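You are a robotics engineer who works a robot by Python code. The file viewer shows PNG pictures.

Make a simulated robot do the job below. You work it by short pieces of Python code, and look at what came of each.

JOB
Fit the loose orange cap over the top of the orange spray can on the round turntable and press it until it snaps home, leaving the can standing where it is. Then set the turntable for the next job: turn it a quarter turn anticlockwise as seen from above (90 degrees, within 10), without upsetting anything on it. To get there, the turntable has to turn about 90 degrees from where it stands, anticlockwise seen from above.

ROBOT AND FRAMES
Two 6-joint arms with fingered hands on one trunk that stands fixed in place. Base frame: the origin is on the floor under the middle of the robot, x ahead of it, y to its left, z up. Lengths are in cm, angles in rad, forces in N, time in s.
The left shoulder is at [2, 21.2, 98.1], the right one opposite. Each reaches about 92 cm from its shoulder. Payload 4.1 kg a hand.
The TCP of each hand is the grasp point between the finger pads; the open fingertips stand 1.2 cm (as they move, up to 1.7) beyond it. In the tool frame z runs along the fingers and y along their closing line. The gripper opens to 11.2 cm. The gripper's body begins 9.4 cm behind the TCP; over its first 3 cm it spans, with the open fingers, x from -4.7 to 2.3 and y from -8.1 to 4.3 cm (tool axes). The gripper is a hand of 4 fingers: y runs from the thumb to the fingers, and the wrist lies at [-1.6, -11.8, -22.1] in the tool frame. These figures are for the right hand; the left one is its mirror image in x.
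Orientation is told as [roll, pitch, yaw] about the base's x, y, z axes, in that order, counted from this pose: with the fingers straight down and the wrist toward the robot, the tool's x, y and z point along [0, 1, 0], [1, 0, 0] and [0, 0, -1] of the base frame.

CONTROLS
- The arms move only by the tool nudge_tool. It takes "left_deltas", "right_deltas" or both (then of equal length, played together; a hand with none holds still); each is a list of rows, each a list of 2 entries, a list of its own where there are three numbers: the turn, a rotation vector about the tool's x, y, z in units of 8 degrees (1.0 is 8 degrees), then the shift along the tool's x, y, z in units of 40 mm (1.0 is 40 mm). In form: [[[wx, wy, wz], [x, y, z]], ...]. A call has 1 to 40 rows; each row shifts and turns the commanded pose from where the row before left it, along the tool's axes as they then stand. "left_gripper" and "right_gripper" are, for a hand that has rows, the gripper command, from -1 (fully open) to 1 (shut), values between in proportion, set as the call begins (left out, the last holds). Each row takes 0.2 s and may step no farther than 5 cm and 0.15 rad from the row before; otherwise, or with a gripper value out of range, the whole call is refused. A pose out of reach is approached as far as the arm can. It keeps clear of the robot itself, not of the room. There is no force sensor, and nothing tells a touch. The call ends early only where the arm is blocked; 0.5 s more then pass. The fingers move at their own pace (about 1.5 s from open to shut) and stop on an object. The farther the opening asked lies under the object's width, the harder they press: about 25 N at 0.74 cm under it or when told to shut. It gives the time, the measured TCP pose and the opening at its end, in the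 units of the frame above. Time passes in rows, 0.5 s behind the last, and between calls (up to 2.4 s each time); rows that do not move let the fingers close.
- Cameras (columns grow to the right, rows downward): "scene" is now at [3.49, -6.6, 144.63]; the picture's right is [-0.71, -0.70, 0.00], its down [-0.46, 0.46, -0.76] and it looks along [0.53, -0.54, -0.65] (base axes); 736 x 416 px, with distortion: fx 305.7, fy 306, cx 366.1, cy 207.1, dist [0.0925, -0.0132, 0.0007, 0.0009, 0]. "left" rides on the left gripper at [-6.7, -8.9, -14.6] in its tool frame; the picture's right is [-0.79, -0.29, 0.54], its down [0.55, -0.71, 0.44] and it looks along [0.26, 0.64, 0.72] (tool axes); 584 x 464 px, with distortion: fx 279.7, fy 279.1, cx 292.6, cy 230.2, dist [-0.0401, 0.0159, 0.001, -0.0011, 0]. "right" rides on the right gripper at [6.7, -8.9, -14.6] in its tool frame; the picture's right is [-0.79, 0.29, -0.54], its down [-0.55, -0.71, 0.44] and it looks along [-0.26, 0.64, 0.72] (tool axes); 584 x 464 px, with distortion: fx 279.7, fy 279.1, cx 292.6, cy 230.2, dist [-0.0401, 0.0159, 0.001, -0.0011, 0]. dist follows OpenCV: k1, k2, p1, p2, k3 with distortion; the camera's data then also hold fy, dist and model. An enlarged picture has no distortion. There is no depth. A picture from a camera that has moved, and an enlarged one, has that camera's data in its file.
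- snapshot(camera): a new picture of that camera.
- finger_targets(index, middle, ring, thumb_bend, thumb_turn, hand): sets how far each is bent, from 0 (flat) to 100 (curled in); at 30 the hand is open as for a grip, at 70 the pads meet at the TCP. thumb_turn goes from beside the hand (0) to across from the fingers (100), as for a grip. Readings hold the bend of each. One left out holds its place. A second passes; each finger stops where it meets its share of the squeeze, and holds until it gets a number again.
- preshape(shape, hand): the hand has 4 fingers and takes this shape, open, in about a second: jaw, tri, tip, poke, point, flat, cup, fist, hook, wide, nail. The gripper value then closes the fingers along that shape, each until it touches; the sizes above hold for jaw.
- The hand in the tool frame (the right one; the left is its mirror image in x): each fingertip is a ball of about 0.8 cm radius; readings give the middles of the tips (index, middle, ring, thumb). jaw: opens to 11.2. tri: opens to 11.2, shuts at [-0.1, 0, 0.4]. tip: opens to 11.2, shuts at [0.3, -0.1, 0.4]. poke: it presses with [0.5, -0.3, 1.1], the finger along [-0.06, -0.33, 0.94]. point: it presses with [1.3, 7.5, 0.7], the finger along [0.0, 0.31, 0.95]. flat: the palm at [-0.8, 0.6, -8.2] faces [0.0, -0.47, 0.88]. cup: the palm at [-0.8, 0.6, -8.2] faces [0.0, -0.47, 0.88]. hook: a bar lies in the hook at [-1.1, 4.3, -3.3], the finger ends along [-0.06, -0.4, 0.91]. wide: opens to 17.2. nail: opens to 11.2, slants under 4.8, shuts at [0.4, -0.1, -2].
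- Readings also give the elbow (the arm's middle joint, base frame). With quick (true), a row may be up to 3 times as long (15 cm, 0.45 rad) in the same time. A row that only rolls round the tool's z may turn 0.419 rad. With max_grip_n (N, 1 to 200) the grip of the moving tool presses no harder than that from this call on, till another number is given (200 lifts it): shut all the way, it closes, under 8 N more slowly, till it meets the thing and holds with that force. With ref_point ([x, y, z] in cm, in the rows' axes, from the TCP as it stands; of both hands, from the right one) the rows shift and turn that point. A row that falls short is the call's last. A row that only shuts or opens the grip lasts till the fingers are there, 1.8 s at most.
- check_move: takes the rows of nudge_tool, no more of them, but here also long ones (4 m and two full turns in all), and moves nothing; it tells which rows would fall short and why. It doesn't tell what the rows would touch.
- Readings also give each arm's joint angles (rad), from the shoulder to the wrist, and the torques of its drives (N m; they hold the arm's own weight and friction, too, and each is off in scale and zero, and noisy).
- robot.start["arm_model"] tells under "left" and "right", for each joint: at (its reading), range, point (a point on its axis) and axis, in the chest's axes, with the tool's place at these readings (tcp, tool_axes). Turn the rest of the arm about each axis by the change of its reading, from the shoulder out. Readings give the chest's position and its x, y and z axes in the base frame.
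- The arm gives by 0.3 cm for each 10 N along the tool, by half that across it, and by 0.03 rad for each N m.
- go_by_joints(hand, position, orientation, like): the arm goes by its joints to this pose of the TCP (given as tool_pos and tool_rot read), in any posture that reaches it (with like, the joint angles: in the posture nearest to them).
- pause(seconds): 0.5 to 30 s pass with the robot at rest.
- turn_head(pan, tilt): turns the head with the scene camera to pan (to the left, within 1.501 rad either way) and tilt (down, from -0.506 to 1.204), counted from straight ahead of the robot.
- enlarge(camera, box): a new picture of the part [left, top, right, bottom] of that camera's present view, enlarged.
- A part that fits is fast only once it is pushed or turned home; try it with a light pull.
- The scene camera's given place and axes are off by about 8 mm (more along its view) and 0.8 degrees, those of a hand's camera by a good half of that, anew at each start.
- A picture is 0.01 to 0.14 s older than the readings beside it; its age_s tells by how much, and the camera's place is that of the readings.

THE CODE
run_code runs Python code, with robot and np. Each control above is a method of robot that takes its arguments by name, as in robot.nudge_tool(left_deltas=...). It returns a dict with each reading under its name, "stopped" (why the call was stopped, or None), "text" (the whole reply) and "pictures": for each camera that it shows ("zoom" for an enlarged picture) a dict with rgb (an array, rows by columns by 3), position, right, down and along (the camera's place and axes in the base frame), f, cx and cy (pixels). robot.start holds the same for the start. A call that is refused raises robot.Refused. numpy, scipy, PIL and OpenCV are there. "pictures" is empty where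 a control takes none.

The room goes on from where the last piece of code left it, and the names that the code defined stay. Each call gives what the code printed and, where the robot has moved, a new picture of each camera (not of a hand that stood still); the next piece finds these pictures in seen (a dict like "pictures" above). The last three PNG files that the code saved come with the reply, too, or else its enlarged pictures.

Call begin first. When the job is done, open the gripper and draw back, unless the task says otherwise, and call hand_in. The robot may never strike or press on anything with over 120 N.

Request:
begin()

```text
The code runs in /workdir/runs/start0.
clock: 0.0
left_tool_pos: [31.67, -5.09, 124.82]
left_tool_rot: [0.0, -0.001, -0.494]
left_width: 11.15
left_shape: jaw
left_bend: [30.0, 30.0, 30.0, 30.0, 97.0]
left_fingertips: [[-1.22, 6.33, 0.44], [1.1, 6.29, 0.36], [3.46, 6.44, -0.01], [0.03, -6.42, 0.2]]
left_joint angles: [-1.182, 0.204, 0.0, 1.48, -0.541, 1.276, 0.7]
left_joint torques: [-1.18, -4.92, 0.23, -9.48, -1.86, -0.66, 0.04]
left_elbow: [5.85, 23.82, 135.32]
right_tool_pos: [34.14, -38.91, 125.09]
right_tool_rot: [0.0, -0.001, -0.491]
right_width: 11.16
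right_shape: jaw
right_bend: [30.0, 30.0, 30.0, 30.0, 97.0]
right_fingertips: [[1.22, 6.29, 0.35], [-1.02, 6.43, 0.45], [-3.46, 6.48, -0.01], [0.0, -6.39, 0.17]]
right_joint angles: [-0.408, -0.23, 0.0, 1.59, -0.796, 1.442, 0.759]
right_joint torques: [-0.92, -0.5, 0.19, -5.64, -1.6, -0.8, 0.04]
right_elbow: [-2.64, -35.8, 132.34]
chest position: [0.02, -0.03, 98.07]
chest axes: [[1.0, 0.0, 0.0], [0.0, 1.0, 0.0], [0.0, 0.0, 1.0]]
head pan, tilt: [-0.794, 0.709]
at 0 s; pictures: scene, right, left
```

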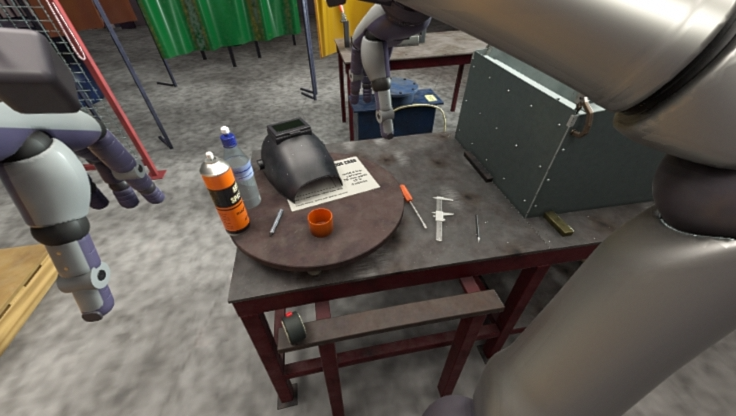

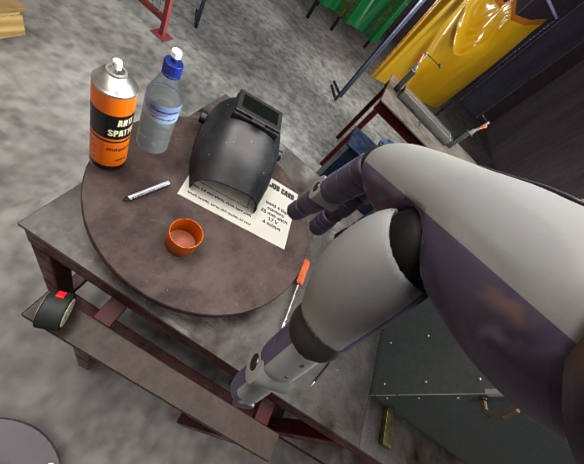

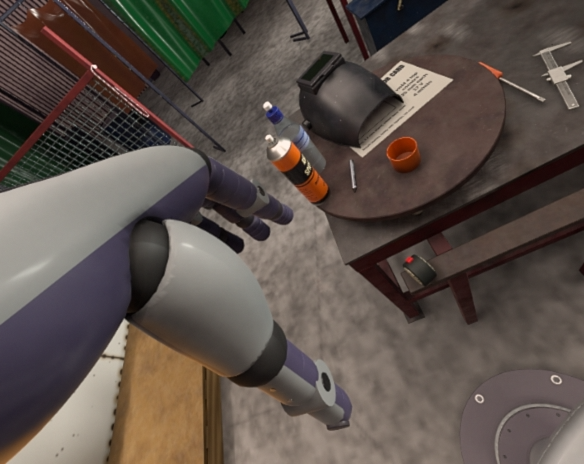

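```python
import json, pickle
print(robot.start.keys())
for k,v in robot.start.items():
    if k not in('pictures','text'): print(k, v)
for c,p in robot.start['pictures'].items():
    print(c, {k:v for k,v in p.items() if k!='rgb'})
from PIL import Image
Z={}
for name,cam,box in [('s1','scene',[190,110,430,290]),('r1','right',[145,195,225,275]),('r2','right',[60,40,210,190])]:
    r=robot.enlarge(camera=cam,box=box)
    p=r['pictures']['zoom']; Z[name]=p
    print(name,p['rgb'].shape,{k:v for k,v in p.items() if k!='rgb'})
    Image.fromarray(p['rgb']).save(name+'.png')
```

```text
dict_keys(['stopped', 'text', 'clock', 'left_tool_pos', 'left_tool_rot', 'left_width', 'left_shape', 'left_bend', 'left_fingertips', 'left_joint angles', 'left_joint torques', 'left_elbow', 'right_tool_pos', 'right_tool_rot', 'right_width', 'right_shape', 'right_bend', 'right_fingertips', 'right_joint angles', 'right_joint torques', 'right_elbow', 'chest position', 'chest axes', 'head pan, tilt', 'pictures', 'arm_model'])
stopped None
clock 0.0
left_tool_pos [31.67, -5.09, 124.82]
left_tool_rot [0.0, -0.001, -0.494]
left_width 11.15
left_shape jaw
left_bend [30.0, 30.0, 30.0, 30.0, 97.0]
left_fingertips [[-1.22, 6.33, 0.44], [1.1, 6.29, 0.36], [3.46, 6.44, -0.01], [0.03, -6.42, 0.2]]
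left_joint angles [-1.182, 0.204, 0.0, 1.48, -0.541, 1.276, 0.7]
left_joint torques [-1.18, -4.92, 0.23, -9.48, -1.86, -0.66, 0.04]
left_elbow [5.85, 23.82, 135.32]
right_tool_pos [34.14, -38.91, 125.09]
right_tool_rot [0.0, -0.001, -0.491]
right_width 11.16
right_shape jaw
right_bend [30.0, 30.0, 30.0, 30.0, 97.0]
right_fingertips [[1.22, 6.29, 0.35], [-1.02, 6.43, 0.45], [-3.46, 6.48, -0.01], [0.0, -6.39, 0.17]]
right_joint angles [-0.408, -0.23, 0.0, 1.59, -0.796, 1.442, 0.759]
right_joint torques [-0.92, -0.5, 0.19, -5.64, -1.6, -0.8, 0.04]
right_elbow [-2.64, -35.8, 132.34]
chest position [0.02, -0.03, 98.07]
chest axes [[1.0, 0.0, 0.0], [0.0, 1.0, 0.0], [0.0, 0.0, 1.0]]
head pan, tilt [-0.794, 0.709]
arm_model {'left': {'at': [-1.18106, 0.20403, 0.0, 1.48091, -0.54088, 1.27549, 0.6997], 'range': [[-2.25147, 2.25147], [-1.46608, 2.05949], [0.0, 0.0], [0.03491, 2.56563], [-2.86234, 2.86234], [-2.00713, 2.00713], [-3.00197, 3.00197]], 'point': [[2.0, 15.66, -15.14], [2.0, 21.19, 0.0], [2.86, 22.98, 10.99], [6.22, 23.79, 37.07], [9.77, 16.56, 42.46], [22.08, 2.03, 48.86], [25.79, 0.03, 43.27]], 'axis': [[0.0, 0.3429, 0.9394], [0.925, 0.357, -0.1303], [0.0, 0.0, 0.0], [0.925, 0.357, -0.1303], [-0.3775, 0.9023, -0.2081], [0.8153, 0.4304, 0.3874], [-0.53, 0.285, 0.7987]], 'slides': [False, False, False, False, False, False, False], 'tcp': [31.71, -5.03, 26.72], 'tool_axes': [[0.4734, 0.8809, -0.0002], [0.8809, -0.4734, -0.0001], [-0.0002, -0.0002, -1.0]]}, 'right': {'at': [-0.40911, -0.23073, 0.0, 1.59069, -0.79535, 1.44182, 0.75974], 'range': [[-2.25147, 2.25147], [-1.46608, 2.05949], [0.0, 0.0], [0.03491, 2.56563], [-2.86234, 2.86234], [-2.00713, 2.00713], [-3.00197, 3.00197]], 'point': [[2.0, -15.66, -15.14], [2.0, -21.19, 0.0], [-0.34, -25.87, 9.86], [-2.56, -35.76, 34.14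], [4.8, -34.62, 40.34], [22.82, -34.64, 49.24], [26.53, -36.64, 43.65]], 'axis': [[0.0, 0.3429, -0.9394], [-0.3978, 0.8618, 0.3146], [0.0, 0.0, 0.0], [-0.3978, 0.8618, 0.3146], [0.8972, 0.2937, 0.3299], [-0.1415, 0.8986, -0.4153], [0.5303, -0.2855, -0.7983]], 'slides': [False, False, False, False, False, False, False], 'tcp': [34.01, -38.8, 27.11], 'tool_axes': [[0.4732, 0.8809, -0.0007], [0.881, -0.4732, 0.0006], [0.0002, -0.0008, -1.0]]}}
scene {'position': array([  3.49,  -6.6 , 144.63]), 'right': array([-0.7135, -0.7007,  0.    ]), 'down': array([-0.456 ,  0.4643, -0.7593]), 'along': array([ 0.532 , -0.5417, -0.6508]), 'f': 305.7, 'cx': 366.1, 'cy': 207.1, 'fy': 306.0, 'dist': array([ 0.0925, -0.0132,  0.0007,  0.0009,  0.    ]), 'model': 'radial', 'age_s': 0.022}
right {'position': array([ 29.35, -28.67, 139.97]), 'right': array([-0.1219, -0.8334,  0.539 ]), 'down': array([-0.8872, -0.1519, -0.4356]), 'along': array([ 0.4451, -0.5313, -0.7208]), 'f': 279.7, 'cx': 292.6, 'cy': 230.2, 'fy': 279.1, 'dist': array([-0.0401,  0.0159,  0.001 , -0.0011,  0.    ]), 'model': 'radial', 'age_s': 0.037}
left {'position': array([ 20.71,  -6.85, 139.4 ]), 'right': array([-0.6278, -0.563 , -0.5375]), 'down': array([-0.3641,  0.8227, -0.4366]), 'along': array([ 0.688 , -0.0784, -0.7215]), 'f': 279.7, 'cx': 292.6, 'cy': 230.2, 'fy': 279.1, 'dist': array([-0.0401,  0.0159,  0.001 , -0.0011,  0.    ]), 'model': 'radial', 'age_s': 0.053}
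s1 (416, 736, 3) {'position': array([  3.49,  -6.6 , 144.63]), 'right': array([-0.7135, -0.7007,  0.    ]), 'down': array([-0.456 ,  0.4643, -0.7593]), 'along': array([ 0.532 , -0.5417, -0.6508]), 'f': 714.4, 'cx': 494.1, 'cy': 224.1, 'age_s': 0.022}
r1 (462, 584, 3) {'position': array([ 29.35, -28.67, 139.97]), 'right': array([-0.1219, -0.8334,  0.539 ]), 'down': array([-0.8872, -0.1519, -0.4356]), 'along': array([ 0.4451, -0.5313, -0.7208]), 'f': 1596.6, 'cx': 910.3, 'cy': 203.7, 'age_s': 0.037}
r2 (462, 584, 3) {'position': array([ 29.35, -28.67, 139.97]), 'right': array([-0.1219, -0.8334,  0.539 ]), 'down': array([-0.8872, -0.1519, -0.4356]), 'along': array([ 0.4451, -0.5313, -0.7208]), 'f': 831.8, 'cx': 769.3, 'cy': 582.3, 'age_s': 0.037}
at 0 s; pictures: s1.png, r1.png, r2.png
```

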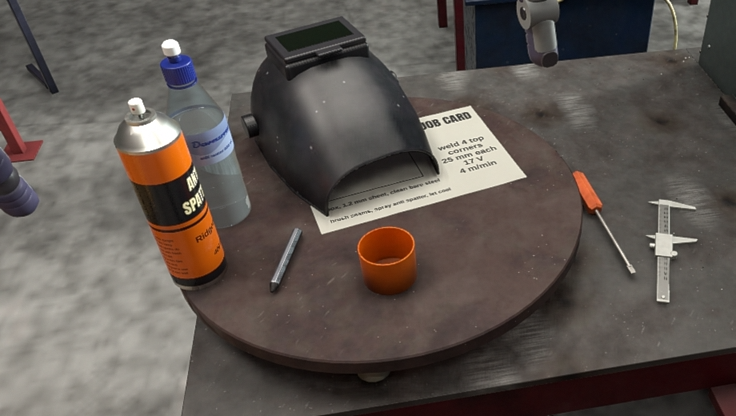

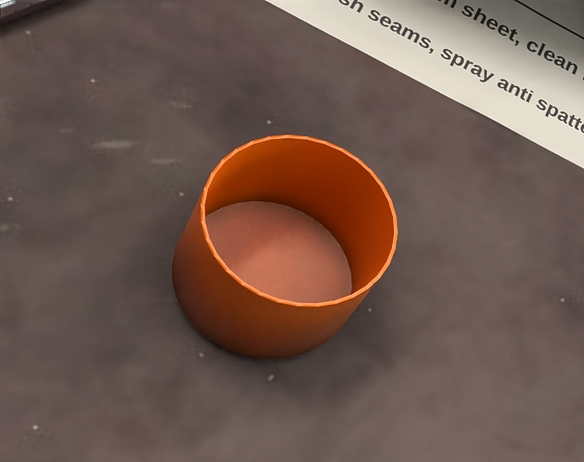

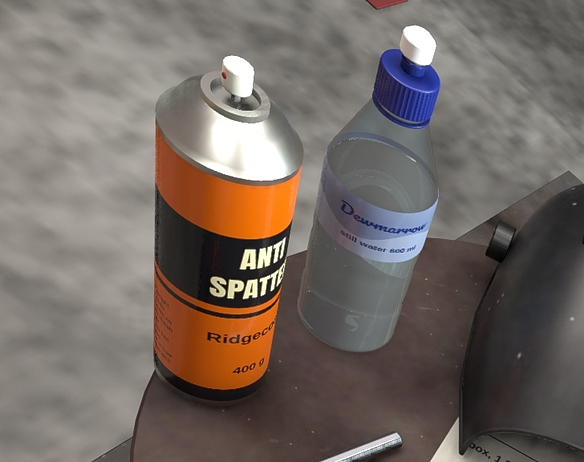

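```python
import cv2
from scipy.spatial.transform import Rotation as Rot
from scipy.optimize import least_squares
np.set_printoptions(precision=3,suppress=True,linewidth=150)
def camR(p): return np.array([p['right'],p['down'],p['along']],float)
def Kd(p):
    K=np.array([[p['f'],0,p['cx']],[0,p.get('fy',p['f']),p['cy']],[0,0,1.]])
    return K,np.array(p.get('dist',np.zeros(5)),float)
def ray(p,u,v):
    K,d=Kd(p)
    x=cv2.undistortPoints(np.array([[[u,v]]],float),K,d)[0,0]
    w=camR(p).T@np.array([x[0],x[1],1.]); return np.array(p['position'],float),w/np.linalg.norm(w)
def proj(p,X):
    X=np.atleast_2d(np.array(X,float)); K,d=Kd(p)
    Xc=(X-p['position'])@camR(p).T
    return cv2.projectPoints(Xc,np.zeros(3),np.zeros(3),K,d)[0][:,0]
def onz(p,u,v,z):
    o,w=ray(p,u,v); return o+w*(z-o[2])/w[2]
def tri(obs):
    A=np.zeros((3,3));b=np.zeros(3);rs=[]
    for p,u,v in obs:
        o,w=ray(p,u,v);M=np.eye(3)-np.outer(w,w);A+=M;b+=M@o;rs.append((o,M))
    X=np.linalg.solve(A,b)
    return X,[round(float(np.linalg.norm(M@(X-o))),2) for o,M in rs]
def zoom(name,cam,box):
    p=robot.enlarge(camera=cam,box=[int(b) for b in box])['pictures']['zoom']; Z[name]=p
    Image.fromarray(p['rgb']).save(name+'.png'); return p
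S0=robot.start['pictures']
zoom('l1','left',[250,40,530,240])
zoom('r3','right',[70,100,330,330])
zoom('s2','scene',[190,115,290,245])
```

```text
at 0 s; pictures: l1.png, r3.png, s2.png
```

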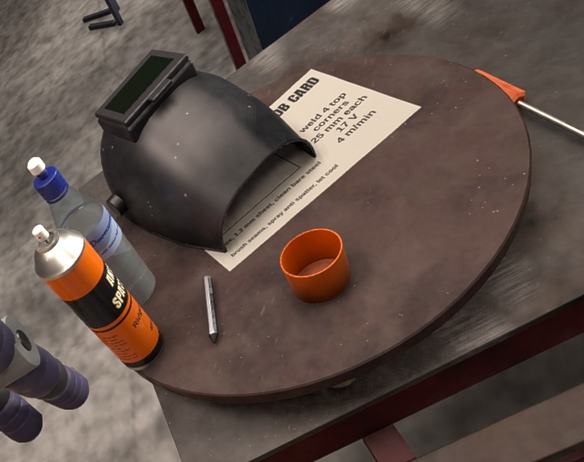

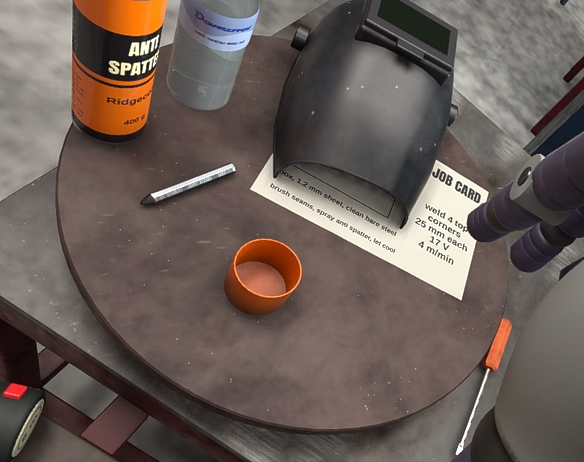

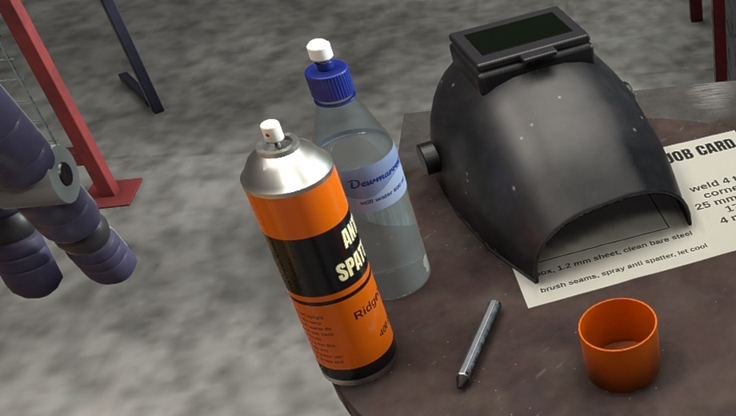

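```python
pts={
'cardBL':[('s1',321,234),('l1',229,271),('r3',250,189)],
'cardBR':[('s1',527,177),('l1',421,106),('r3',462,299)],
'cardTR':[('s1',470,106),('l1',311,69)],
'pentip':[('s1',272,292),('l1',214,343),('r3',141,203)],
'capmouth':[('s1',386.5,245.5),('l1',311.5,252.5),('r1',299,220)],
'nozzle':[('s2',270.5,124),('l1',39,229),('r2',238,62)],
'bottletop':[('s2',319,44),('l1',35,162),('r2',419,33)],
'helmL':[('s1',328,215),('l1',224,250),('r3',275,178)],
'helmR':[('s1',438,174),('l1',315,156),('r3',404,227)],
}
P={}
for k,o in pts.items():
    X,e=tri([(Z[n],u,v) for n,u,v in o]);P[k]=X;print(k,X,e)
```

```text
cardBL [ 67.223 -39.275  84.639] [0.6, 0.21, 0.51]
cardBR [ 57.183 -67.023  84.049] [0.62, 0.24, 0.83]
cardTR [ 78.742 -77.435  81.847] [0.18, 0.18]
pentip [ 62.604 -29.187  84.858] [0.65, 0.3, 0.56]
capmouth [ 54.782 -40.553  89.772] [0.54, 0.24, 0.66]
nozzle [ 71.483 -25.096 108.48 ] [0.51, 0.21, 0.46]
bottletop [ 78.636 -32.542 109.451] [0.55, 0.24, 0.45]
helmL [ 69.364 -41.854  85.055] [0.68, 0.26, 0.42]
helmR [ 66.865 -59.039  83.822] [0.49, 0.2, 0.61]
at 0 s; pictures: none, as the robot has not moved
```

```python
rim={'r3':[(57,190),(62,150),(62,235),(83,283),(130,338),(200,390),(270,419),(340,428),(410,415),(460,385),(505,300)],
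'l1':[(410,55),(470,67),(515,105),(529,150),(520,200),(480,265),(420,325),(340,372),(260,394),(190,391),(150,378)],
's1':[(450,99),(520,122),(565,160),(582,205),(565,262),(510,315),(430,351),(350,363),(270,352),(210,325)]}
for n,l in rim.items():
    Q=np.array([onz(Z[n],u,v,84.5) for u,v in l])
    r=least_squares(lambda c:np.linalg.norm(Q[:,:2]-c[:2],axis=1)-c[2],[68,-50,28]);print(n,r.x,np.round(r.fun,1))
zoom('s3','scene',[280,245,360,295])
zoom('l2','left',[380,180,460,240])
for n,u,v in [('tabcorner',229,301),('edge',600,243),('farcorner',262,152)]:
    print(n,[onz(S0['scene'],u,v,z) for z in (76,78,80)])
print(tri([(S0['scene'],229,301),(S0['left'],346,263),(S0['right'],19,224)]))
```

```text
r3 [ 67.976 -48.562  26.848] [ 0.1  0.   0.2  0.1 -0.3 -0.3 -0.1  0.1  0.2  0.2 -0.3]
l1 [ 67.26  -48.669  27.128] [-0.2  0.1  0.1  0.1 -0.  -0.3 -0.1  0.2  0.2 -0.1 -0.1]
s1 [ 67.552 -49.296  27.492] [-0.1  0.1  0.1  0.1 -0.1 -0.2  0.1  0.2 -0.  -0.1]
tabcorner [array([ 58.828, -14.093,  76.   ]), array([ 57.215, -13.874,  78.   ]), array([ 55.603, -13.656,  80.   ])]
edge [array([  -0.195, -100.015,   76.   ]), array([ -0.087, -97.293,  78.   ]), array([  0.02, -94.57,  80.  ])]
farcorner [array([117.054, -58.31 ,  76.   ]), array([113.745, -56.803,  78.   ]), array([110.435, -55.296,  80.   ])]
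(array([ 58.656, -13.522,  76.583]), [0.57, 0.36, 0.55])
at 0 s; pictures: s3.png, l2.png
```

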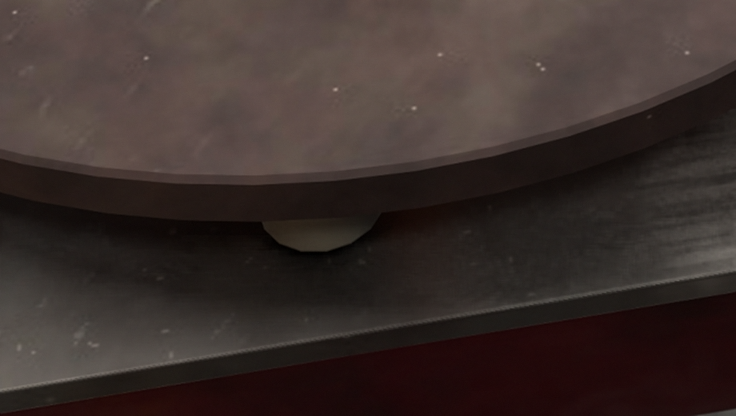

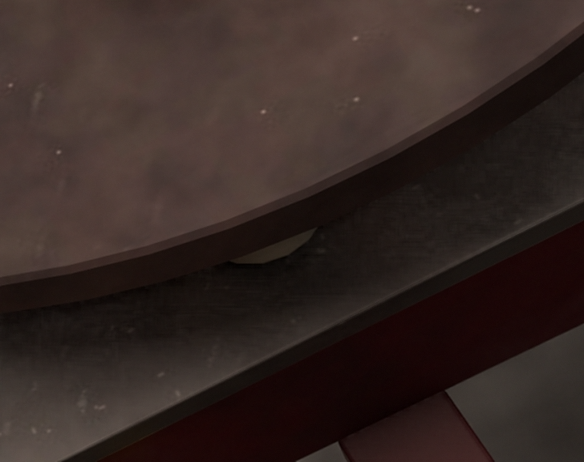

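```python
R0=np.array([[0,1,0],[1,0,0],[0,0,-1.]]).T
def rpy2R(r): return Rot.from_euler('xyz',r).as_matrix()@R0
def R2rpy(R): return Rot.from_matrix(R@R0.T).as_euler('xyz')
AM=robot.start['arm_model']; CH=np.array(robot.start['chest position'])
def fk(h,q,full=False):
    m=AM[h];R=np.eye(3);t=np.zeros(3);pts=[]
    for i in range(7):
        p=np.array(m['point'][i]);a=np.array(m['axis'][i]);pts.append(R@p+t+CH)
        if np.linalg.norm(a)<.5: continue
        Ri=Rot.from_rotvec(a/np.linalg.norm(a)*(q[i]-m['at'][i])).as_matrix()
        t=t+R@(p-Ri@p);R=R@Ri
    T=R@np.array(m['tcp'])+t+CH; A=R@np.array(m['tool_axes']).T
    return (T,A,np.array(pts)) if full else (T,A)
IDX=[0,1,3,4,5,6]
def ik(h,p,R,q0):
    rg=np.array(AM[h]['range'])[IDX]
    def f(x):
        q=np.zeros(7);q[IDX]=x;T,A=fk(h,q)
        return np.r_[T-p,30*Rot.from_matrix(A@R.T).as_rotvec()]
    x0=np.clip(np.array(q0)[IDX],rg[:,0]+1e-3,rg[:,1]-1e-3)
    r=least_squares(f,x0,bounds=(rg[:,0],rg[:,1]),max_nfev=60)
    q=np.zeros(7);q[IDX]=r.x;return q,np.linalg.norm(r.fun)
def ikall(h,p,R,n=14):
    rg=np.array(AM[h]['range']);rs=np.random.RandomState(0);out=[]
    for i in range(n):
        q,e=ik(h,p,R,rs.uniform(rg[:,0],rg[:,1]))
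        if e<0.1 and not any(np.abs(q-o).max()<0.05 for o in out): out.append(q)
    return out
def side(az,el,xup):
    # tool z heading az (deg), elevation el (deg, + up); y horizontal
    a,e=np.radians([az,el]);z=np.array([np.cos(a)*np.cos(e),np.sin(a)*np.cos(e),np.sin(e)])
    y=np.array([np.sin(a),-np.cos(a),0])*(1 if xup else -1)
    return np.array([np.cross(y,z),y,z]).T
import time;t0=time.time()
for xup in (True,False):
  for az in (-60,-30,0,30):
    for nm,p,el,u in (('pick',[55,-40.5,87.5],-30,xup),('place',[71.5,-25,107],30,not xup)):
        for q in ikall('right',np.array(p),side(az,el,u),8):
            T,A,pp=fk('right',q,True);print(xup,az,nm,np.round(q,2),'elb',np.round(pp[3]),'wr',np.round(pp[5]))
print(time.time()-t0)
```

```text
True -60 pick [-0.1   0.95  0.    1.74 -1.3   1.63 -2.28] elb [ 34. -25. 117.] wr [ 55. -17.  97.]
True -60 pick [-0.04  0.99  0.    1.26  1.76 -1.7   0.43] elb [ 35. -26. 115.] wr [ 55. -17.  97.]
True -60 place [-0.26  0.94  0.    1.59  0.37 -1.5  -2.52] elb [ 33. -20. 119.] wr [ 51. -14.  97.]
True -30 pick [-0.04  0.78  0.    1.8   1.39 -1.37  0.57] elb [ 31. -28. 121.] wr [ 44. -20.  97.]
True -30 pick [ 0.03  0.74  0.    2.25 -1.89  1.44 -2.16] elb [ 30. -31. 121.] wr [ 44. -20.  97.]
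True -30 place [-0.04  0.79  0.    1.9  -0.27 -1.45 -2.15] elb [ 31. -28. 121.] wr [ 48. -25.  97.]
True -30 place [0.2  0.8  0.   1.72 2.63 1.35 1.18] elb [ 31. -35. 118.] wr [ 48. -25.  97.]
True 0 pick [ 0.09  0.62  0.    2.17  0.78 -1.14  0.72] elb [ 26. -33. 124.] wr [ 35. -29.  97.]
True 0 pick [ 0.39  0.59  0.    2.43 -2.73  1.29 -2.22] elb [ 24. -40. 122.] wr [ 35. -29.  97.]
True 0 place [ 0.23  0.79  0.    1.79 -1.01 -1.44 -1.69] elb [ 30. -35. 118.] wr [ 52. -37.  97.]
True 0 place [0.34 0.83 0.   1.35 1.97 1.32 1.84] elb [ 30. -38. 116.] wr [ 52. -37.  97.]
True 30 pick [ 0.37  0.51  0.    2.3  -0.05 -0.91  0.89] elb [ 22. -39. 124.] wr [ 32. -40.  97.]
True 30 place [ 0.37  1.03  0.    1.16 -1.55 -1.67 -1.07] elb [ 34. -38. 109.] wr [ 60. -45.  97.]
True 30 place [0.38 1.1  0.   0.59 1.64 1.66 2.58] elb [ 34. -38. 106.] wr [ 60. -45.  97.]
False -60 pick [ 0.07  0.53  0.    2.19  0.46 -0.91 -1.77] elb [ 24. -33. 126.] wr [ 36. -31. 100.]
False -30 pick [ 0.39  0.43  0.    2.32 -0.55 -0.78 -1.4 ] elb [ 20. -39. 126.] wr [ 33. -42. 100.]
False -30 pick [0.61 0.46 0.   1.99 2.05 0.66 2.2 ] elb [ 18. -43. 124.] wr [ 33. -42. 100.]
False -30 place [-0.16  1.26  0.    1.2  -2.24  1.99 -2.12] elb [ 38. -18. 107.] wr [62. -6. 95.]
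False -30 place [-0.29  1.31  0.    0.77  0.86 -1.82  0.65] elb [ 37. -13. 107.] wr [62. -6. 95.]
False 0 pick [ 0.71  0.51  0.    2.06 -1.71 -0.9  -0.84] elb [ 18. -45. 122.] wr [ 37. -52. 100.]
False 0 pick [0.64 0.55 0.   1.6  1.17 0.96 2.82] elb [ 20. -44. 121.] wr [ 37. -52. 100.]
False 0 place [-0.22  1.03  0.    1.44  0.61 -1.67  1.13] elb [ 35. -20. 116.] wr [ 53. -13.  95.]
False 0 place [-0.01  1.01  0.    1.69 -2.67  1.81 -1.8 ] elb [ 36. -26. 114.] wr [ 53. -13.  95.]
False 30 pick [ 0.77  0.75  0.    1.43 -2.36 -1.39 -0.5 ] elb [ 22. -48. 115.] wr [ 45. -60. 100.]
False 30 pick [0.62 0.79 0.   1.06 0.81 1.53 2.99] elb [ 26. -45. 115.] wr [ 45. -60. 100.]
False 30 place [-0.05  0.89  0.    1.75  0.07 -1.52  1.48] elb [ 33. -27. 118.] wr [ 50. -24.  95.]
7.765641927719116
at 0 s; pictures: none, as the robot has not moved
```

```python
last=dict(robot.start)
def upd(r):
    global last
    for k,v in r.items():
        if k!='pictures': last[k]=v
    if r.get('stopped'): print('STOPPED',r['stopped'])
    return r
def pose(h): return np.array(last[h+'_tool_pos'],float),rpy2R(last[h+'_tool_rot'])
def q_of(h): return np.array(last[h+'_joint angles'])
def rows_to(p0,R0_,wps,step=2.5,ang=0.1):
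    rows=[];p,R=np.array(p0,float),R0_
    for p1,R1 in wps:
        p1=np.array(p1,float);rv=Rot.from_matrix(R.T@R1).as_rotvec()
        n=max(1,int(np.ceil(max(np.linalg.norm(p1-p)/step,np.linalg.norm(rv)/ang)-1e-9)))
        dp=(p1-p)/n;dR=Rot.from_rotvec(rv/n).as_matrix()
        for i in range(n):
            rows.append([list(map(float,rv/n/np.radians(8))),list(map(float,R.T@dp/4))]);R=R@dR
        p=p1
    return rows
def show(h):
    print(h,'pos',last[h+'_tool_pos'],'rot',last[h+'_tool_rot'],'w',last[h+'_width'],'q',last[h+'_joint angles'],'t',last['clock'])
def goto(h,p,R=None,step=2.5,ang=0.1,quiet=False,**kw):
    p0,Rr=pose(h);R=Rr if R is None else R
    rows=rows_to(p0,Rr,[(p,R)],step,ang)
    for i in range(0,len(rows),40):
        r=upd(robot.nudge_tool(**{h+'_deltas':rows[i:i+40]},**kw))
        if r['stopped']: break
    p1,R1=pose(h)
    if not quiet: show(h);print('  err',p1-np.array(p),np.degrees(Rot.from_matrix(R1@R.T).as_rotvec()))
    return r
def snap(cam):
    return robot.snapshot(camera=cam)['pictures'][cam]
def zoom_at(name,cam,pts,margin=8,save=True):
    p=snap(cam);uv=proj(p,pts);H,W=p['rgb'].shape[:2]
    box=[max(0,uv[:,0].min()-margin),max(0,uv[:,1].min()-margin),min(W,uv[:,0].max()+margin),min(H,uv[:,1].max()+margin)]
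    z=robot.enlarge(camera=cam,box=[int(b) for b in box])['pictures']['zoom']
    z['cam']=cam
    if cam!='scene': z['tool']=pose(cam)
    Z[name]=z
    if save: Image.fromarray(z['rgb']).save(name+'.png')
    return z
CAL=[]
patches=[[[67,-39,84.5],[62,-53,84.5],[70,-50,84.5],[60,-40,84.5]],[[57,-67,84.5],[78,-77,84.5],[62,-55,84.5],[70,-60,84.5]],[[45,-40,84.5],[62,-29,84.5],[60,-48,84.5],[48,-55,84.5]]]
def calview(cam):
    i=len(CAL);CAL.append([zoom_at(f'c{i}_{j}',cam,pt,save=False) for j,pt in enumerate(patches)])
for c in ('scene','left','right'): calview(c)
p,R=pose('right')
r=goto('right',[38,-44,117],rpy2R([0,0,-0.9]))
print(r['text'])
calview('right')
```

```text
right pos [37.83, -43.98, 117.03] rot [0.003, 0.0, -0.905] w 11.14 q [-0.155, -0.145, 0.0, 1.805, -0.937, 1.257, 1.189] t 1.5
  err [-0.17  0.02  0.03] [ 0.107 -0.135 -0.286]
clock: 1.5
left_tool_pos: [31.67, -5.09, 124.82]
left_tool_rot: [0.0, -0.001, -0.494]
left_width: 11.15
left_shape: jaw
left_bend: [30.0, 30.0, 30.0, 30.0, 97.0]
left_fingertips: [[-1.22, 6.33, 0.44], [1.1, 6.29, 0.36], [3.46, 6.44, -0.01], [0.03, -6.42, 0.2]]
left_joint angles: [-1.182, 0.204, 0.0, 1.482, -0.541, 1.276, 0.7]
left_joint torques: [-1.17, -4.61, 0.18, -9.8, -1.79, -0.63, 0.03]
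left_elbow: [5.85, 23.82, 135.32]
right_tool_pos: [37.83, -43.98, 117.03]
right_tool_rot: [0.003, 0.0, -0.905]
right_width: 11.14
right_shape: jaw
right_bend: [30.0, 30.0, 30.0, 30.0, 97.0]
right_fingertips: [[1.22, 6.29, 0.35], [-1.02, 6.43, 0.45], [-3.46, 6.48, -0.01], [0.0, -6.39, 0.17]]
right_joint angles: [-0.155, -0.145, 0.0, 1.805, -0.937, 1.257, 1.189]
right_joint torques: [-1.85, -4.72, 0.21, -6.13, -1.85, -0.53, 0.1]
right_elbow: [0.05, -34.23, 133.03]
right joints allow a turn about the tool's z of: [1.222, -2.094]
chest position: [0.02, -0.04, 98.07]
chest axes: [[1.0, 0.0, 0.0], [0.0, 1.0, 0.0001], [0.0, -0.0001, 1.0]]
head pan, tilt: [-0.794, 0.709]
at 2 s; pictures: scene, right, 030_zoom.png, 032_zoom.png, 034_zoom.png
```

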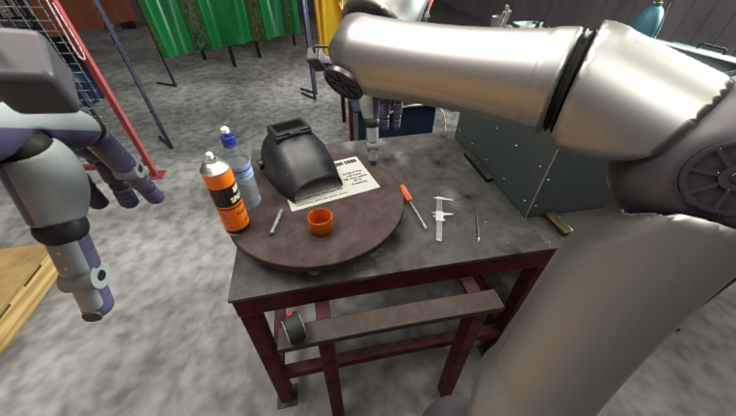

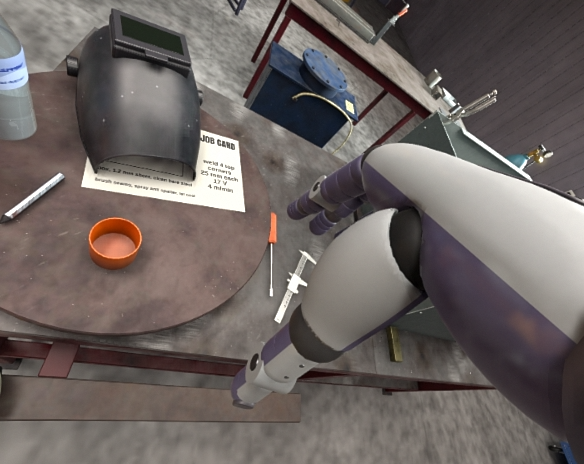

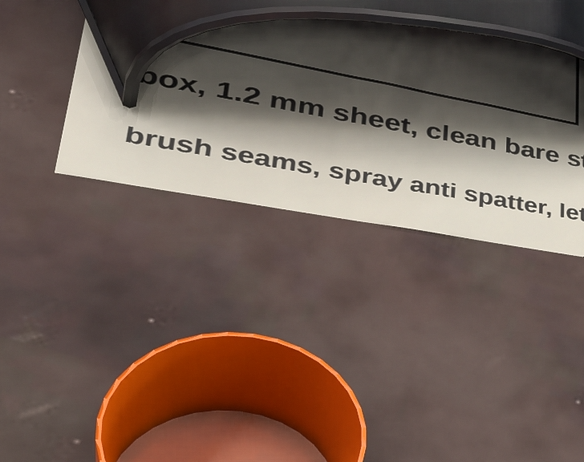

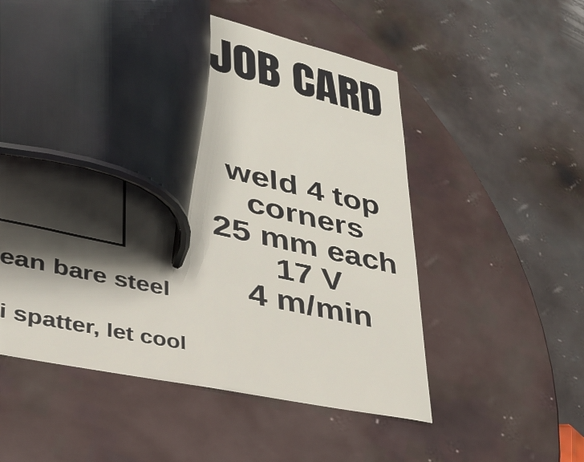

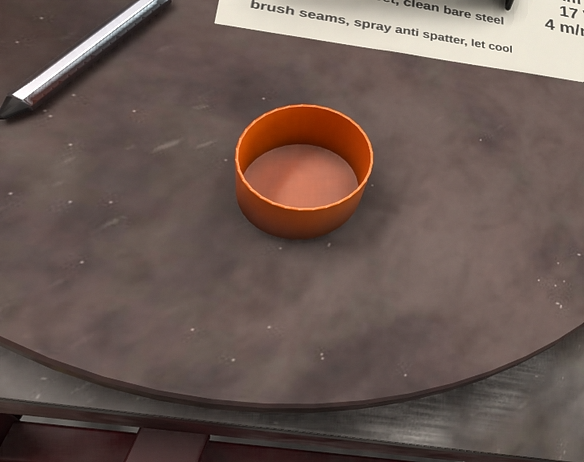

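```python
def lookpose(h,campos,target,roll):
    # tool pose that puts hand camera at campos, looking at target, picture rolled by roll (deg)
    s=1 if h=='right' else -1
    p=S0[h];tp,tR=np.array(robot.start[h+'_tool_pos']),rpy2R(robot.start[h+'_tool_rot'])
    Rc=tR.T@camR(p).T; tc=tR.T@(p['position']-tp)
    a=np.array(target,float)-campos;a/=np.linalg.norm(a)
    r=np.cross(a,[0,0,1.]);r/=np.linalg.norm(r);d=np.cross(a,r)
    C=np.array([r,d,a]).T@Rot.from_euler('z',roll,degrees=True).as_matrix()
    U,_,Vt=np.linalg.svd(C@Rc.T);R=U@Vt
    return np.array(campos)-R@tc,R
for h,p,rpy in [('right',[38,-58,108],[0,0,0.25]),('right',[44,-45,108],[0.3,0.15,-0.5])]:
    q,e=ik(h,np.array(p),rpy2R(rpy),q_of(h));print(q,e)
    if e<0.1:
        goto(h,p,rpy2R(rpy));calview(h)
for h,p,rpy in [('left',[38,-10,118],[0,-0.2,-1.2])]:
    q,e=ik(h,np.array(p),rpy2R(rpy),q_of(h));print(q,e,fk(h,q,True)[2])
print(fk('right',q_of('right'),True)[2])
```

```text
[ 0.678  0.172  0.     1.169  0.282  1.222 -1.058] 3.4734408690231257e-14
right pos [37.85, -58.08, 107.93] rot [-0.002, -0.001, 0.254] w 11.14 q [0.681, 0.173, 0.0, 1.169, 0.283, 1.222, -1.065] t 4.4
  err [-0.15 -0.08 -0.07] [-0.097 -0.084  0.229]
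[ 0.251  0.028  0.     1.642 -0.229  0.836  0.365] 2.3160887990826192e-14
right pos [44.32, -44.79, 108.21] rot [0.299, 0.152, -0.504] w 11.14 q [0.243, 0.033, 0.0, 1.632, -0.239, 0.846, 0.38] t 6.7
  err [0.32 0.21 0.21] [ 0.005  0.128 -0.221]
[-0.874  0.284  0.     1.509  0.091  0.823 -0.424] 1.651067513186337e-14 [[  2.02   15.63   82.93 ]
 [  2.019  21.16   98.07 ]
 [  4.024  22.591 108.963]
 [ 10.949  23.048 134.339]
 [ 17.089  16.695 138.323]
 [ 33.744   5.502 137.346]
 [ 35.644   0.615 132.708]]
[[  2.02  -15.69   82.93 ]
 [  2.018 -21.219  98.07 ]
 [  2.377 -25.129 108.519]
 [  6.737 -35.036 132.501]
 [ 15.751 -38.08  134.341]
 [ 32.876 -47.847 130.431]
 [ 36.595 -48.025 124.502]]
at 7 s; pictures: scene, right, 045_zoom.png, 047_zoom.png, 049_zoom.png
```

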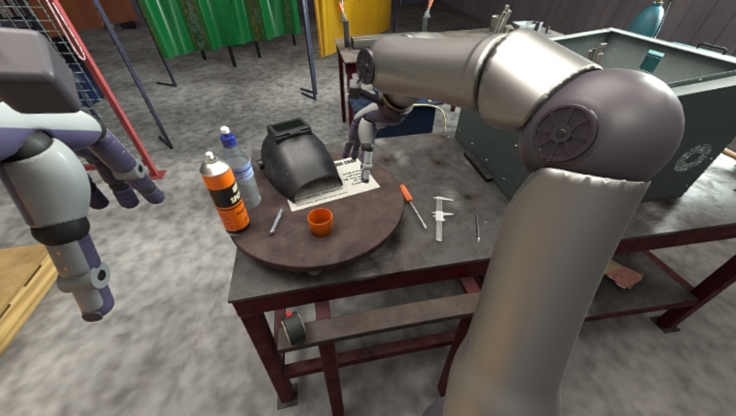

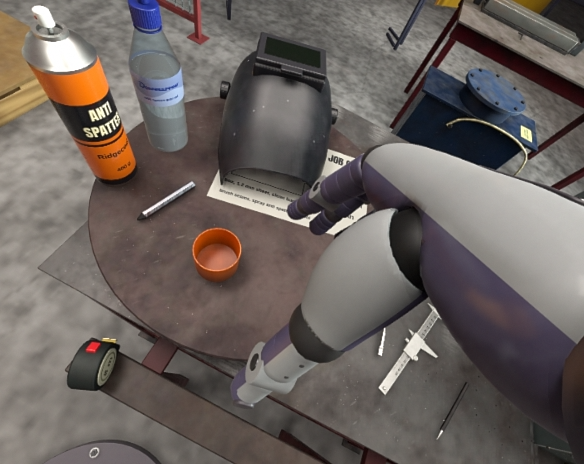

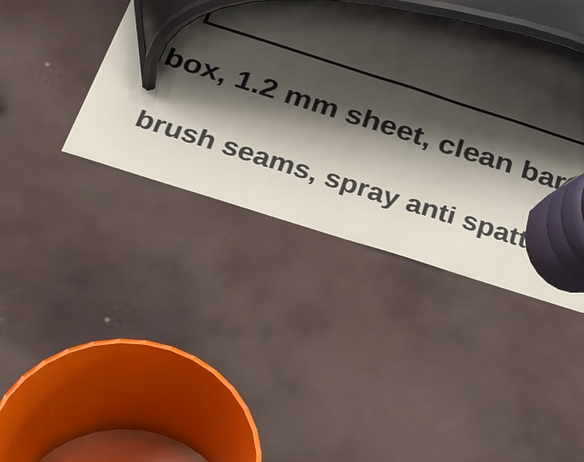

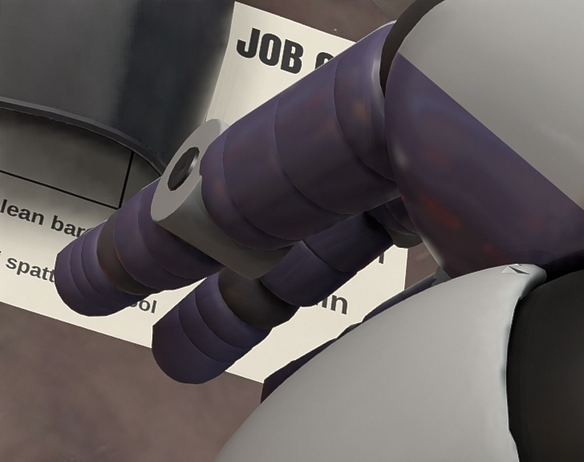

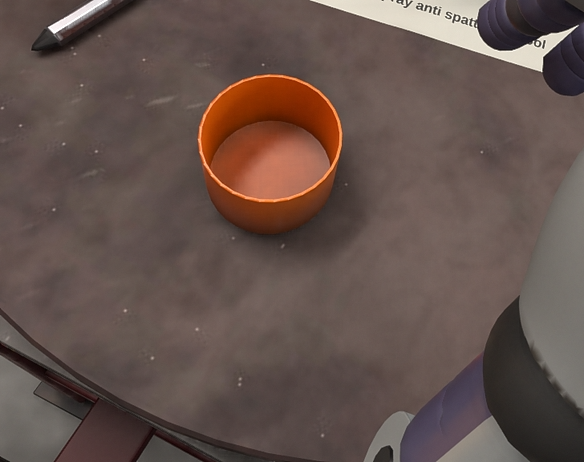

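```python
goto('left',[40,-8,116],rpy2R([0,-0.3,-0.25]));calview('left')
goto('left',[36,-8,113],rpy2R([-0.25,-0.35,-0.75]));calview('left')
# planar matching
GS=25;X0,Y0,NX,NY=40,-80,1100,1400
def ortho(p,z=84.5):
    xs=X0+np.arange(NX)/GS;ys=Y0+np.arange(NY)/GS
    G=np.stack([*np.meshgrid(xs,ys),np.full((NY,NX),z)],-1)
    Xc=(G-p['position'])@camR(p).T
    u=(Xc[...,0]/Xc[...,2]*p['f']+p['cx']).astype('f4');v=(Xc[...,1]/Xc[...,2]*p['f']+p['cy']).astype('f4')
    im=cv2.remap(p['rgb'],u,v,cv2.INTER_CUBIC);H,W=p['rgb'].shape[:2]
    return im,(u>4)&(u<W-5)&(v>4)&(v<H-5)
def mosaic(v):
    out=np.zeros((NY,NX,3),'u1');M=np.zeros((NY,NX),bool)
    for p in sorted(v,key=lambda p:p['f']):
        im,m=ortho(p);out[m]=im[m];M|=m
    return out,M
MOS=[mosaic(v) for v in CAL]
Image.fromarray(np.vstack([np.hstack([cv2.resize(m[0],(330,420),interpolation=cv2.INTER_AREA) for m in MOS[i:i+4]]) for i in (0,4)])).save('mos.png')
```

```text
left pos [39.98, -8.07, 115.92] rot [0.001, -0.3, -0.25] w 11.17 q [-1.068, 0.229, 0.0, 2.012, -1.218, 0.833, 1.494] t 8.1
  err [-0.02 -0.07 -0.08] [ 0.053 -0.014  0.017]
left pos [36.01, -7.78, 112.94] rot [-0.251, -0.354, -0.751] w 11.17 q [-0.878, 0.079, 0.0, 2.108, -0.243, 0.209, 0.284] t 10.0
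  err [ 0.01  0.22 -0.06] [-0.196 -0.131 -0.077]
at 10 s; pictures: scene, left, mos.png
```

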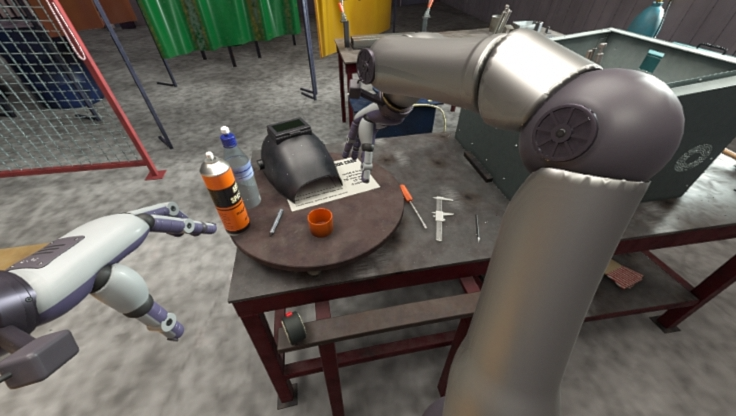

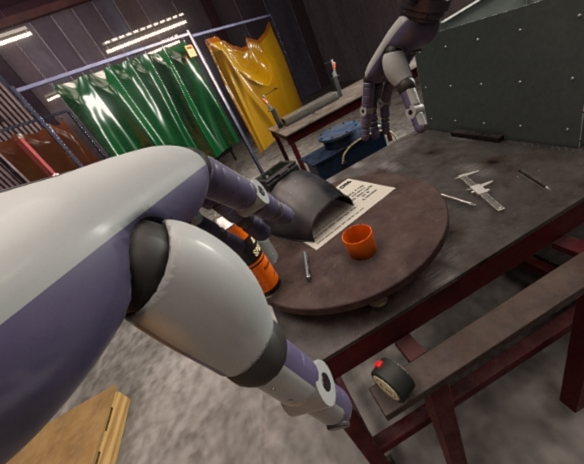

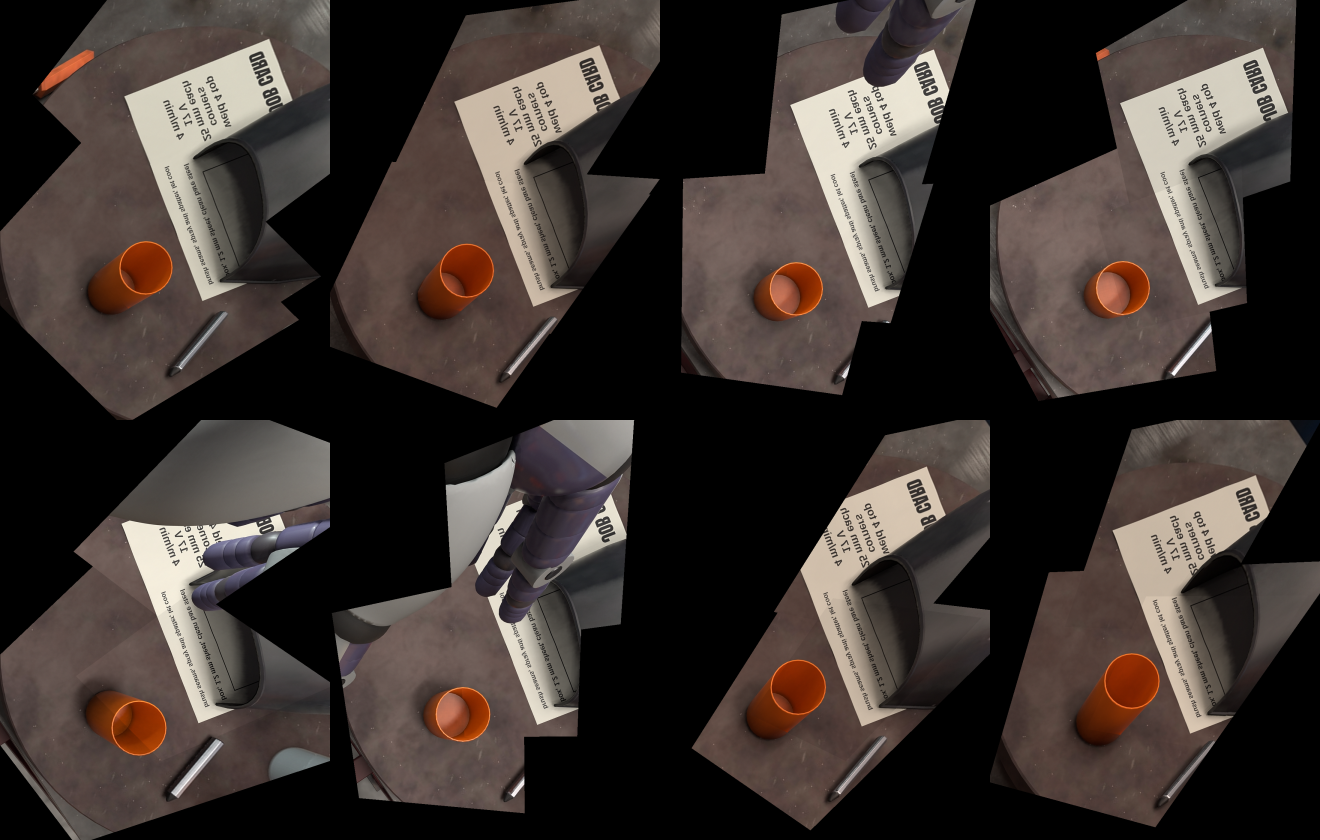

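```python
def hp(im):
    g=cv2.cvtColor(im,cv2.COLOR_RGB2GRAY).astype('f4');g=np.log(g+10)
    return cv2.GaussianBlur(g,(0,0),1.5)-cv2.GaussianBlur(g,(0,0),12)
ORT=[[ortho(p) for p in v] for v in CAL]
HP=[[hp(o[0]) for o in v] for v in ORT]
ref=hp(MOS[3][0]);rm=cv2.erode(MOS[3][1].astype('u1'),np.ones((75,75),'u1'))
xs=X0+np.arange(NX)/GS;ys=Y0+np.arange(NY)/GS;GX,GY=np.meshgrid(xs,ys)
rm&=(np.hypot(GX-67.9,GY+48.6)<25)&(np.hypot(GX-56,GY+41)>6)
hel=np.zeros_like(rm);cv2.fillPoly(hel,[np.int32([[(x-X0)*GS,(y-Y0)*GS] for x,y in [(65,-60),(71,-64),(90,-70),(90,-20),(60,-25),(67,-38),(70,-41.5),(65,-55)]])],1);rm&=1-hel
F=cv2.goodFeaturesToTrack(ref,120,0.002,35,mask=rm,blockSize=9)[:,0].astype(int)
OBS=[];w=30;s=55
for k,(u,v) in enumerate(F):
    T=ref[v-w:v+w+1,u-w:u+w+1]
    for i in range(len(CAL)):
        best=None
        for j in range(3):
            a,b=max(0,v-w-s),max(0,u-w-s)
            m=cv2.matchTemplate(HP[i][j][a:v+w+s+1,b:u+w+s+1],T,cv2.TM_CCOEFF_NORMED)
            _,sc,_,(mu,mv)=cv2.minMaxLoc(m)
            uu,vv=b+mu+w,a+mv+w
            if sc>0.72 and ORT[i][j][1][vv-w:vv+w,uu-w:uu+w].all() and 0<mu<m.shape[1]-1 and 0<mv<m.shape[0]-1:
                du=.5*(m[mv,mu-1]-m[mv,mu+1])/(m[mv,mu-1]-2*sc+m[mv,mu+1]);dv=.5*(m[mv-1,mu]-m[mv+1,mu])/(m[mv-1,mu]-2*sc+m[mv+1,mu])
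                if best is None or sc>best[0]: best=(sc,j,X0+(uu+du)/GS,Y0+(vv+dv)/GS)
        if best:
            p=CAL[i][best[1]];Xc=camR(p)@(np.array([best[2],best[3],84.5])-p['position'])
            OBS.append((k,i,Xc[0]/Xc[2],Xc[1]/Xc[2]))
OBS=np.array(OBS);cnt=np.bincount(OBS[:,0].astype(int));OBS=OBS[cnt[OBS[:,0].astype(int)]>=3]
print(np.bincount(OBS[:,1].astype(int)))
print([ (v[0]['cam'],np.round(v[0]['position']-v[2]['position'],2)) for v in CAL])
CI={'scene':0,'left':1,'right':2}
ks=np.unique(OBS[:,0].astype(int));kk=np.searchsorted(ks,OBS[:,0].astype(int));vi=OBS[:,1].astype(int);nv=len(CAL)
def unpack(x): return x[:18].reshape(3,6),x[18:18+6*nv].reshape(nv,6),x[18+6*nv],x[19+6*nv:].reshape(-1,2)
def res(x):
    M,V,z,XY=unpack(x);out=np.zeros((len(OBS),2))
    for i,v in enumerate(CAL):
        p=v[0];d=M[CI[p['cam']]]+V[i];R=camR(p);o=p['position']+R.T@d[:3];R=Rot.from_rotvec(d[3:]).as_matrix().T@R
        m=vi==i;Xc=(np.c_[XY[kk[m]],np.full(m.sum(),z)]-o)@R.T
        out[m]=Xc[:,:2]/Xc[:,2:]-OBS[m,2:]
    sg=np.array([[.6]*3+[.01]*3,[.35]*3+[.006]*3,[.35]*3+[.006]*3])
    return np.r_[out.ravel()/0.0006,(M/sg).ravel(),(V/np.array([.06]*3+[.0015]*3)).ravel()]
x0=np.r_[np.zeros(18+6*nv),84.5,np.c_[X0+F[ks,0]/GS,Y0+F[ks,1]/GS].ravel()]
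r=least_squares(res,x0,loss='soft_l1',x_scale='jac',max_nfev=40)
M,V,zt,XY=unpack(r.x);print(M,V,zt,np.median(np.abs(r.fun[:2*len(OBS)])))
cov=np.linalg.inv(r.jac.T@r.jac);print(np.sqrt(np.diag(cov))[:18].reshape(3,6),np.sqrt(cov[18+6*nv,18+6*nv]))
```

```text
[55 55 51 57 34 27 40 52]
[('scene', array([0., 0., 0.])), ('left', array([0., 0., 0.])), ('right', array([0., 0., 0.])), ('right', array([0., 0., 0.])), ('right', array([0., 0., 0.])), ('right', array([0., 0., 0.])), ('left', array([0., 0., 0.])), ('left', array([0., 0., 0.]))]
[[ 0.004 -0.349 -0.38  -0.009 -0.005  0.001]
 [-0.09  -0.21   0.608 -0.002  0.003  0.002]
 [ 0.383  0.195 -0.225 -0.004  0.     0.   ]] [[ 0.001 -0.002 -0.003 -0.    -0.     0.   ]
 [-0.02  -0.007  0.009 -0.    -0.     0.001]
 [ 0.021  0.033  0.053 -0.002 -0.    -0.   ]
 [ 0.005  0.02  -0.001 -0.    -0.001 -0.001]
 [ 0.043 -0.165  0.009  0.001  0.001  0.001]
 [-0.051  0.016 -0.11   0.    -0.    -0.   ]
 [ 0.012  0.065  0.004 -0.002  0.    -0.001]
 [ 0.01  -0.038 -0.005  0.002  0.001  0.   ]] 83.46544429357635 0.091392857820329
[[0.231 0.245 0.262 0.002 0.003 0.003]
 [0.156 0.185 0.163 0.002 0.002 0.002]
 [0.145 0.146 0.148 0.002 0.002 0.002]] 0.27739064684448894
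at 10 s; pictures: none, as the robot has not moved
```

```python
MC={c:M[i].copy() for c,i in CI.items()}
def cal(p,cam=None,extra=None):
    cam=cam or p['cam'];d=MC[cam]+(0 if extra is None else extra);R=camR(p);q=dict(p)
    q['position']=p['position']+R.T@d[:3];R=Rot.from_rotvec(d[3:]).as_matrix().T@R
    q['right'],q['down'],q['along']=R;return q
for n in ('s1','s2','s3'):Z[n]['cam']='scene'
for n in ('l1','l2'):Z[n]['cam']='left'
for n in ('r1','r2','r3'):Z[n]['cam']='right'
def orange(rgb):
    f=rgb.astype('f4');f=cv2.GaussianBlur(f,(0,0),0.8)
    return (f[...,0]-f[...,2])/(f[...,0]+f[...,2]+10)
from scipy.spatial import ConvexHull
def circ(c,a,r,n=72):
    a=np.array(a,float)/np.linalg.norm(a);u=np.cross(a,[0.31,0.9,0.1]);u/=np.linalg.norm(u);v=np.cross(a,u);t=np.linspace(0,2*np.pi,n,endpoint=False)
    return np.array(c)+r*(np.outer(np.cos(t),u)+np.outer(np.sin(t),v))
def hulld(uv,pts):
    e=ConvexHull(uv).equations;return (pts@e[:,:2].T+e[:,2]).max(1)
def capcont(p,c,th=0.38):
    m=(orange(p['rgb'])>th).astype('u1');m=cv2.morphologyEx(m,cv2.MORPH_CLOSE,np.ones((3,3),'u1'))
    cs,_=cv2.findContours(m,cv2.RETR_EXTERNAL,cv2.CHAIN_APPROX_NONE);u=proj(p,c)[0]
    cs=[k for k in cs if len(k)>80];k=max(cs,key=lambda k:cv2.pointPolygonTest(cv2.convexHull(k),tuple(map(float,u)),True))
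    return k[:,0].astype(float)
views=[cal(v[2],extra=V[i]) for i,v in enumerate(CAL)]
conts=[capcont(p,[55,-40.7,86.5])[::3] for p in views]
def f(x):
    X=np.vstack([circ([x[0],x[1],x[2]],[0,0,1],x[4]),circ([x[0],x[1],x[2]+x[3]],[0,0,1],x[5])])
    return np.concatenate([hulld(proj(p,X),c) for p,c in zip(views,conts)])
r=least_squares(f,[55,-40.7,83.5,5,3.3,3.3],loss='soft_l1');print(r.x,np.median(np.abs(r.fun)));CAP0=r.x.copy()
for k,o in pts.items():
    X,e=tri([(cal(Z[n]),u,v) for n,u,v in o]);P[k]=X;print(k,X,e)
for n,l in rim.items():
    Q=np.array([onz(cal(Z[n]),u,v,zt) for u,v in l])
    r=least_squares(lambda c:np.linalg.norm(Q[:,:2]-c[:2],axis=1)-c[2],[68,-50,28]);print(n,r.x)
print(onz(cal(Z['r3']),141,203,84),onz(cal(Z['r3']),233,168,84))
```

```text
[ 55.406 -40.882  83.633   5.131   3.147   3.285] 0.3218586618613415
cardBL [ 68.011 -39.56   83.459] [0.04, 0.04, 0.07]
cardBR [ 57.64  -67.637  83.009] [0.09, 0.15, 0.18]
cardTR [ 76.502 -74.505  83.552] [0.04, 0.04]
pentip [ 63.167 -29.238  83.918] [0.1, 0.06, 0.15]
capmouth [ 55.215 -40.774  88.929] [0.06, 0.12, 0.17]
nozzle [ 72.458 -25.187 107.758] [0.11, 0.19, 0.3]
bottletop [ 80.152 -32.903 108.483] [0.12, 0.19, 0.32]
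helmL [ 70.26  -42.225  83.789] [0.12, 0.19, 0.07]
helmR [ 67.683 -59.73   82.51 ] [0.16, 0.17, 0.1]
r3 [ 68.286 -49.316  27.443]
l1 [ 68.044 -49.257  27.386]
s1 [ 68.21  -49.102  27.643]
[ 63.263 -29.159  84.   ] [ 70.1   -37.431  84.   ]
at 10 s; pictures: none, as the robot has not moved
```

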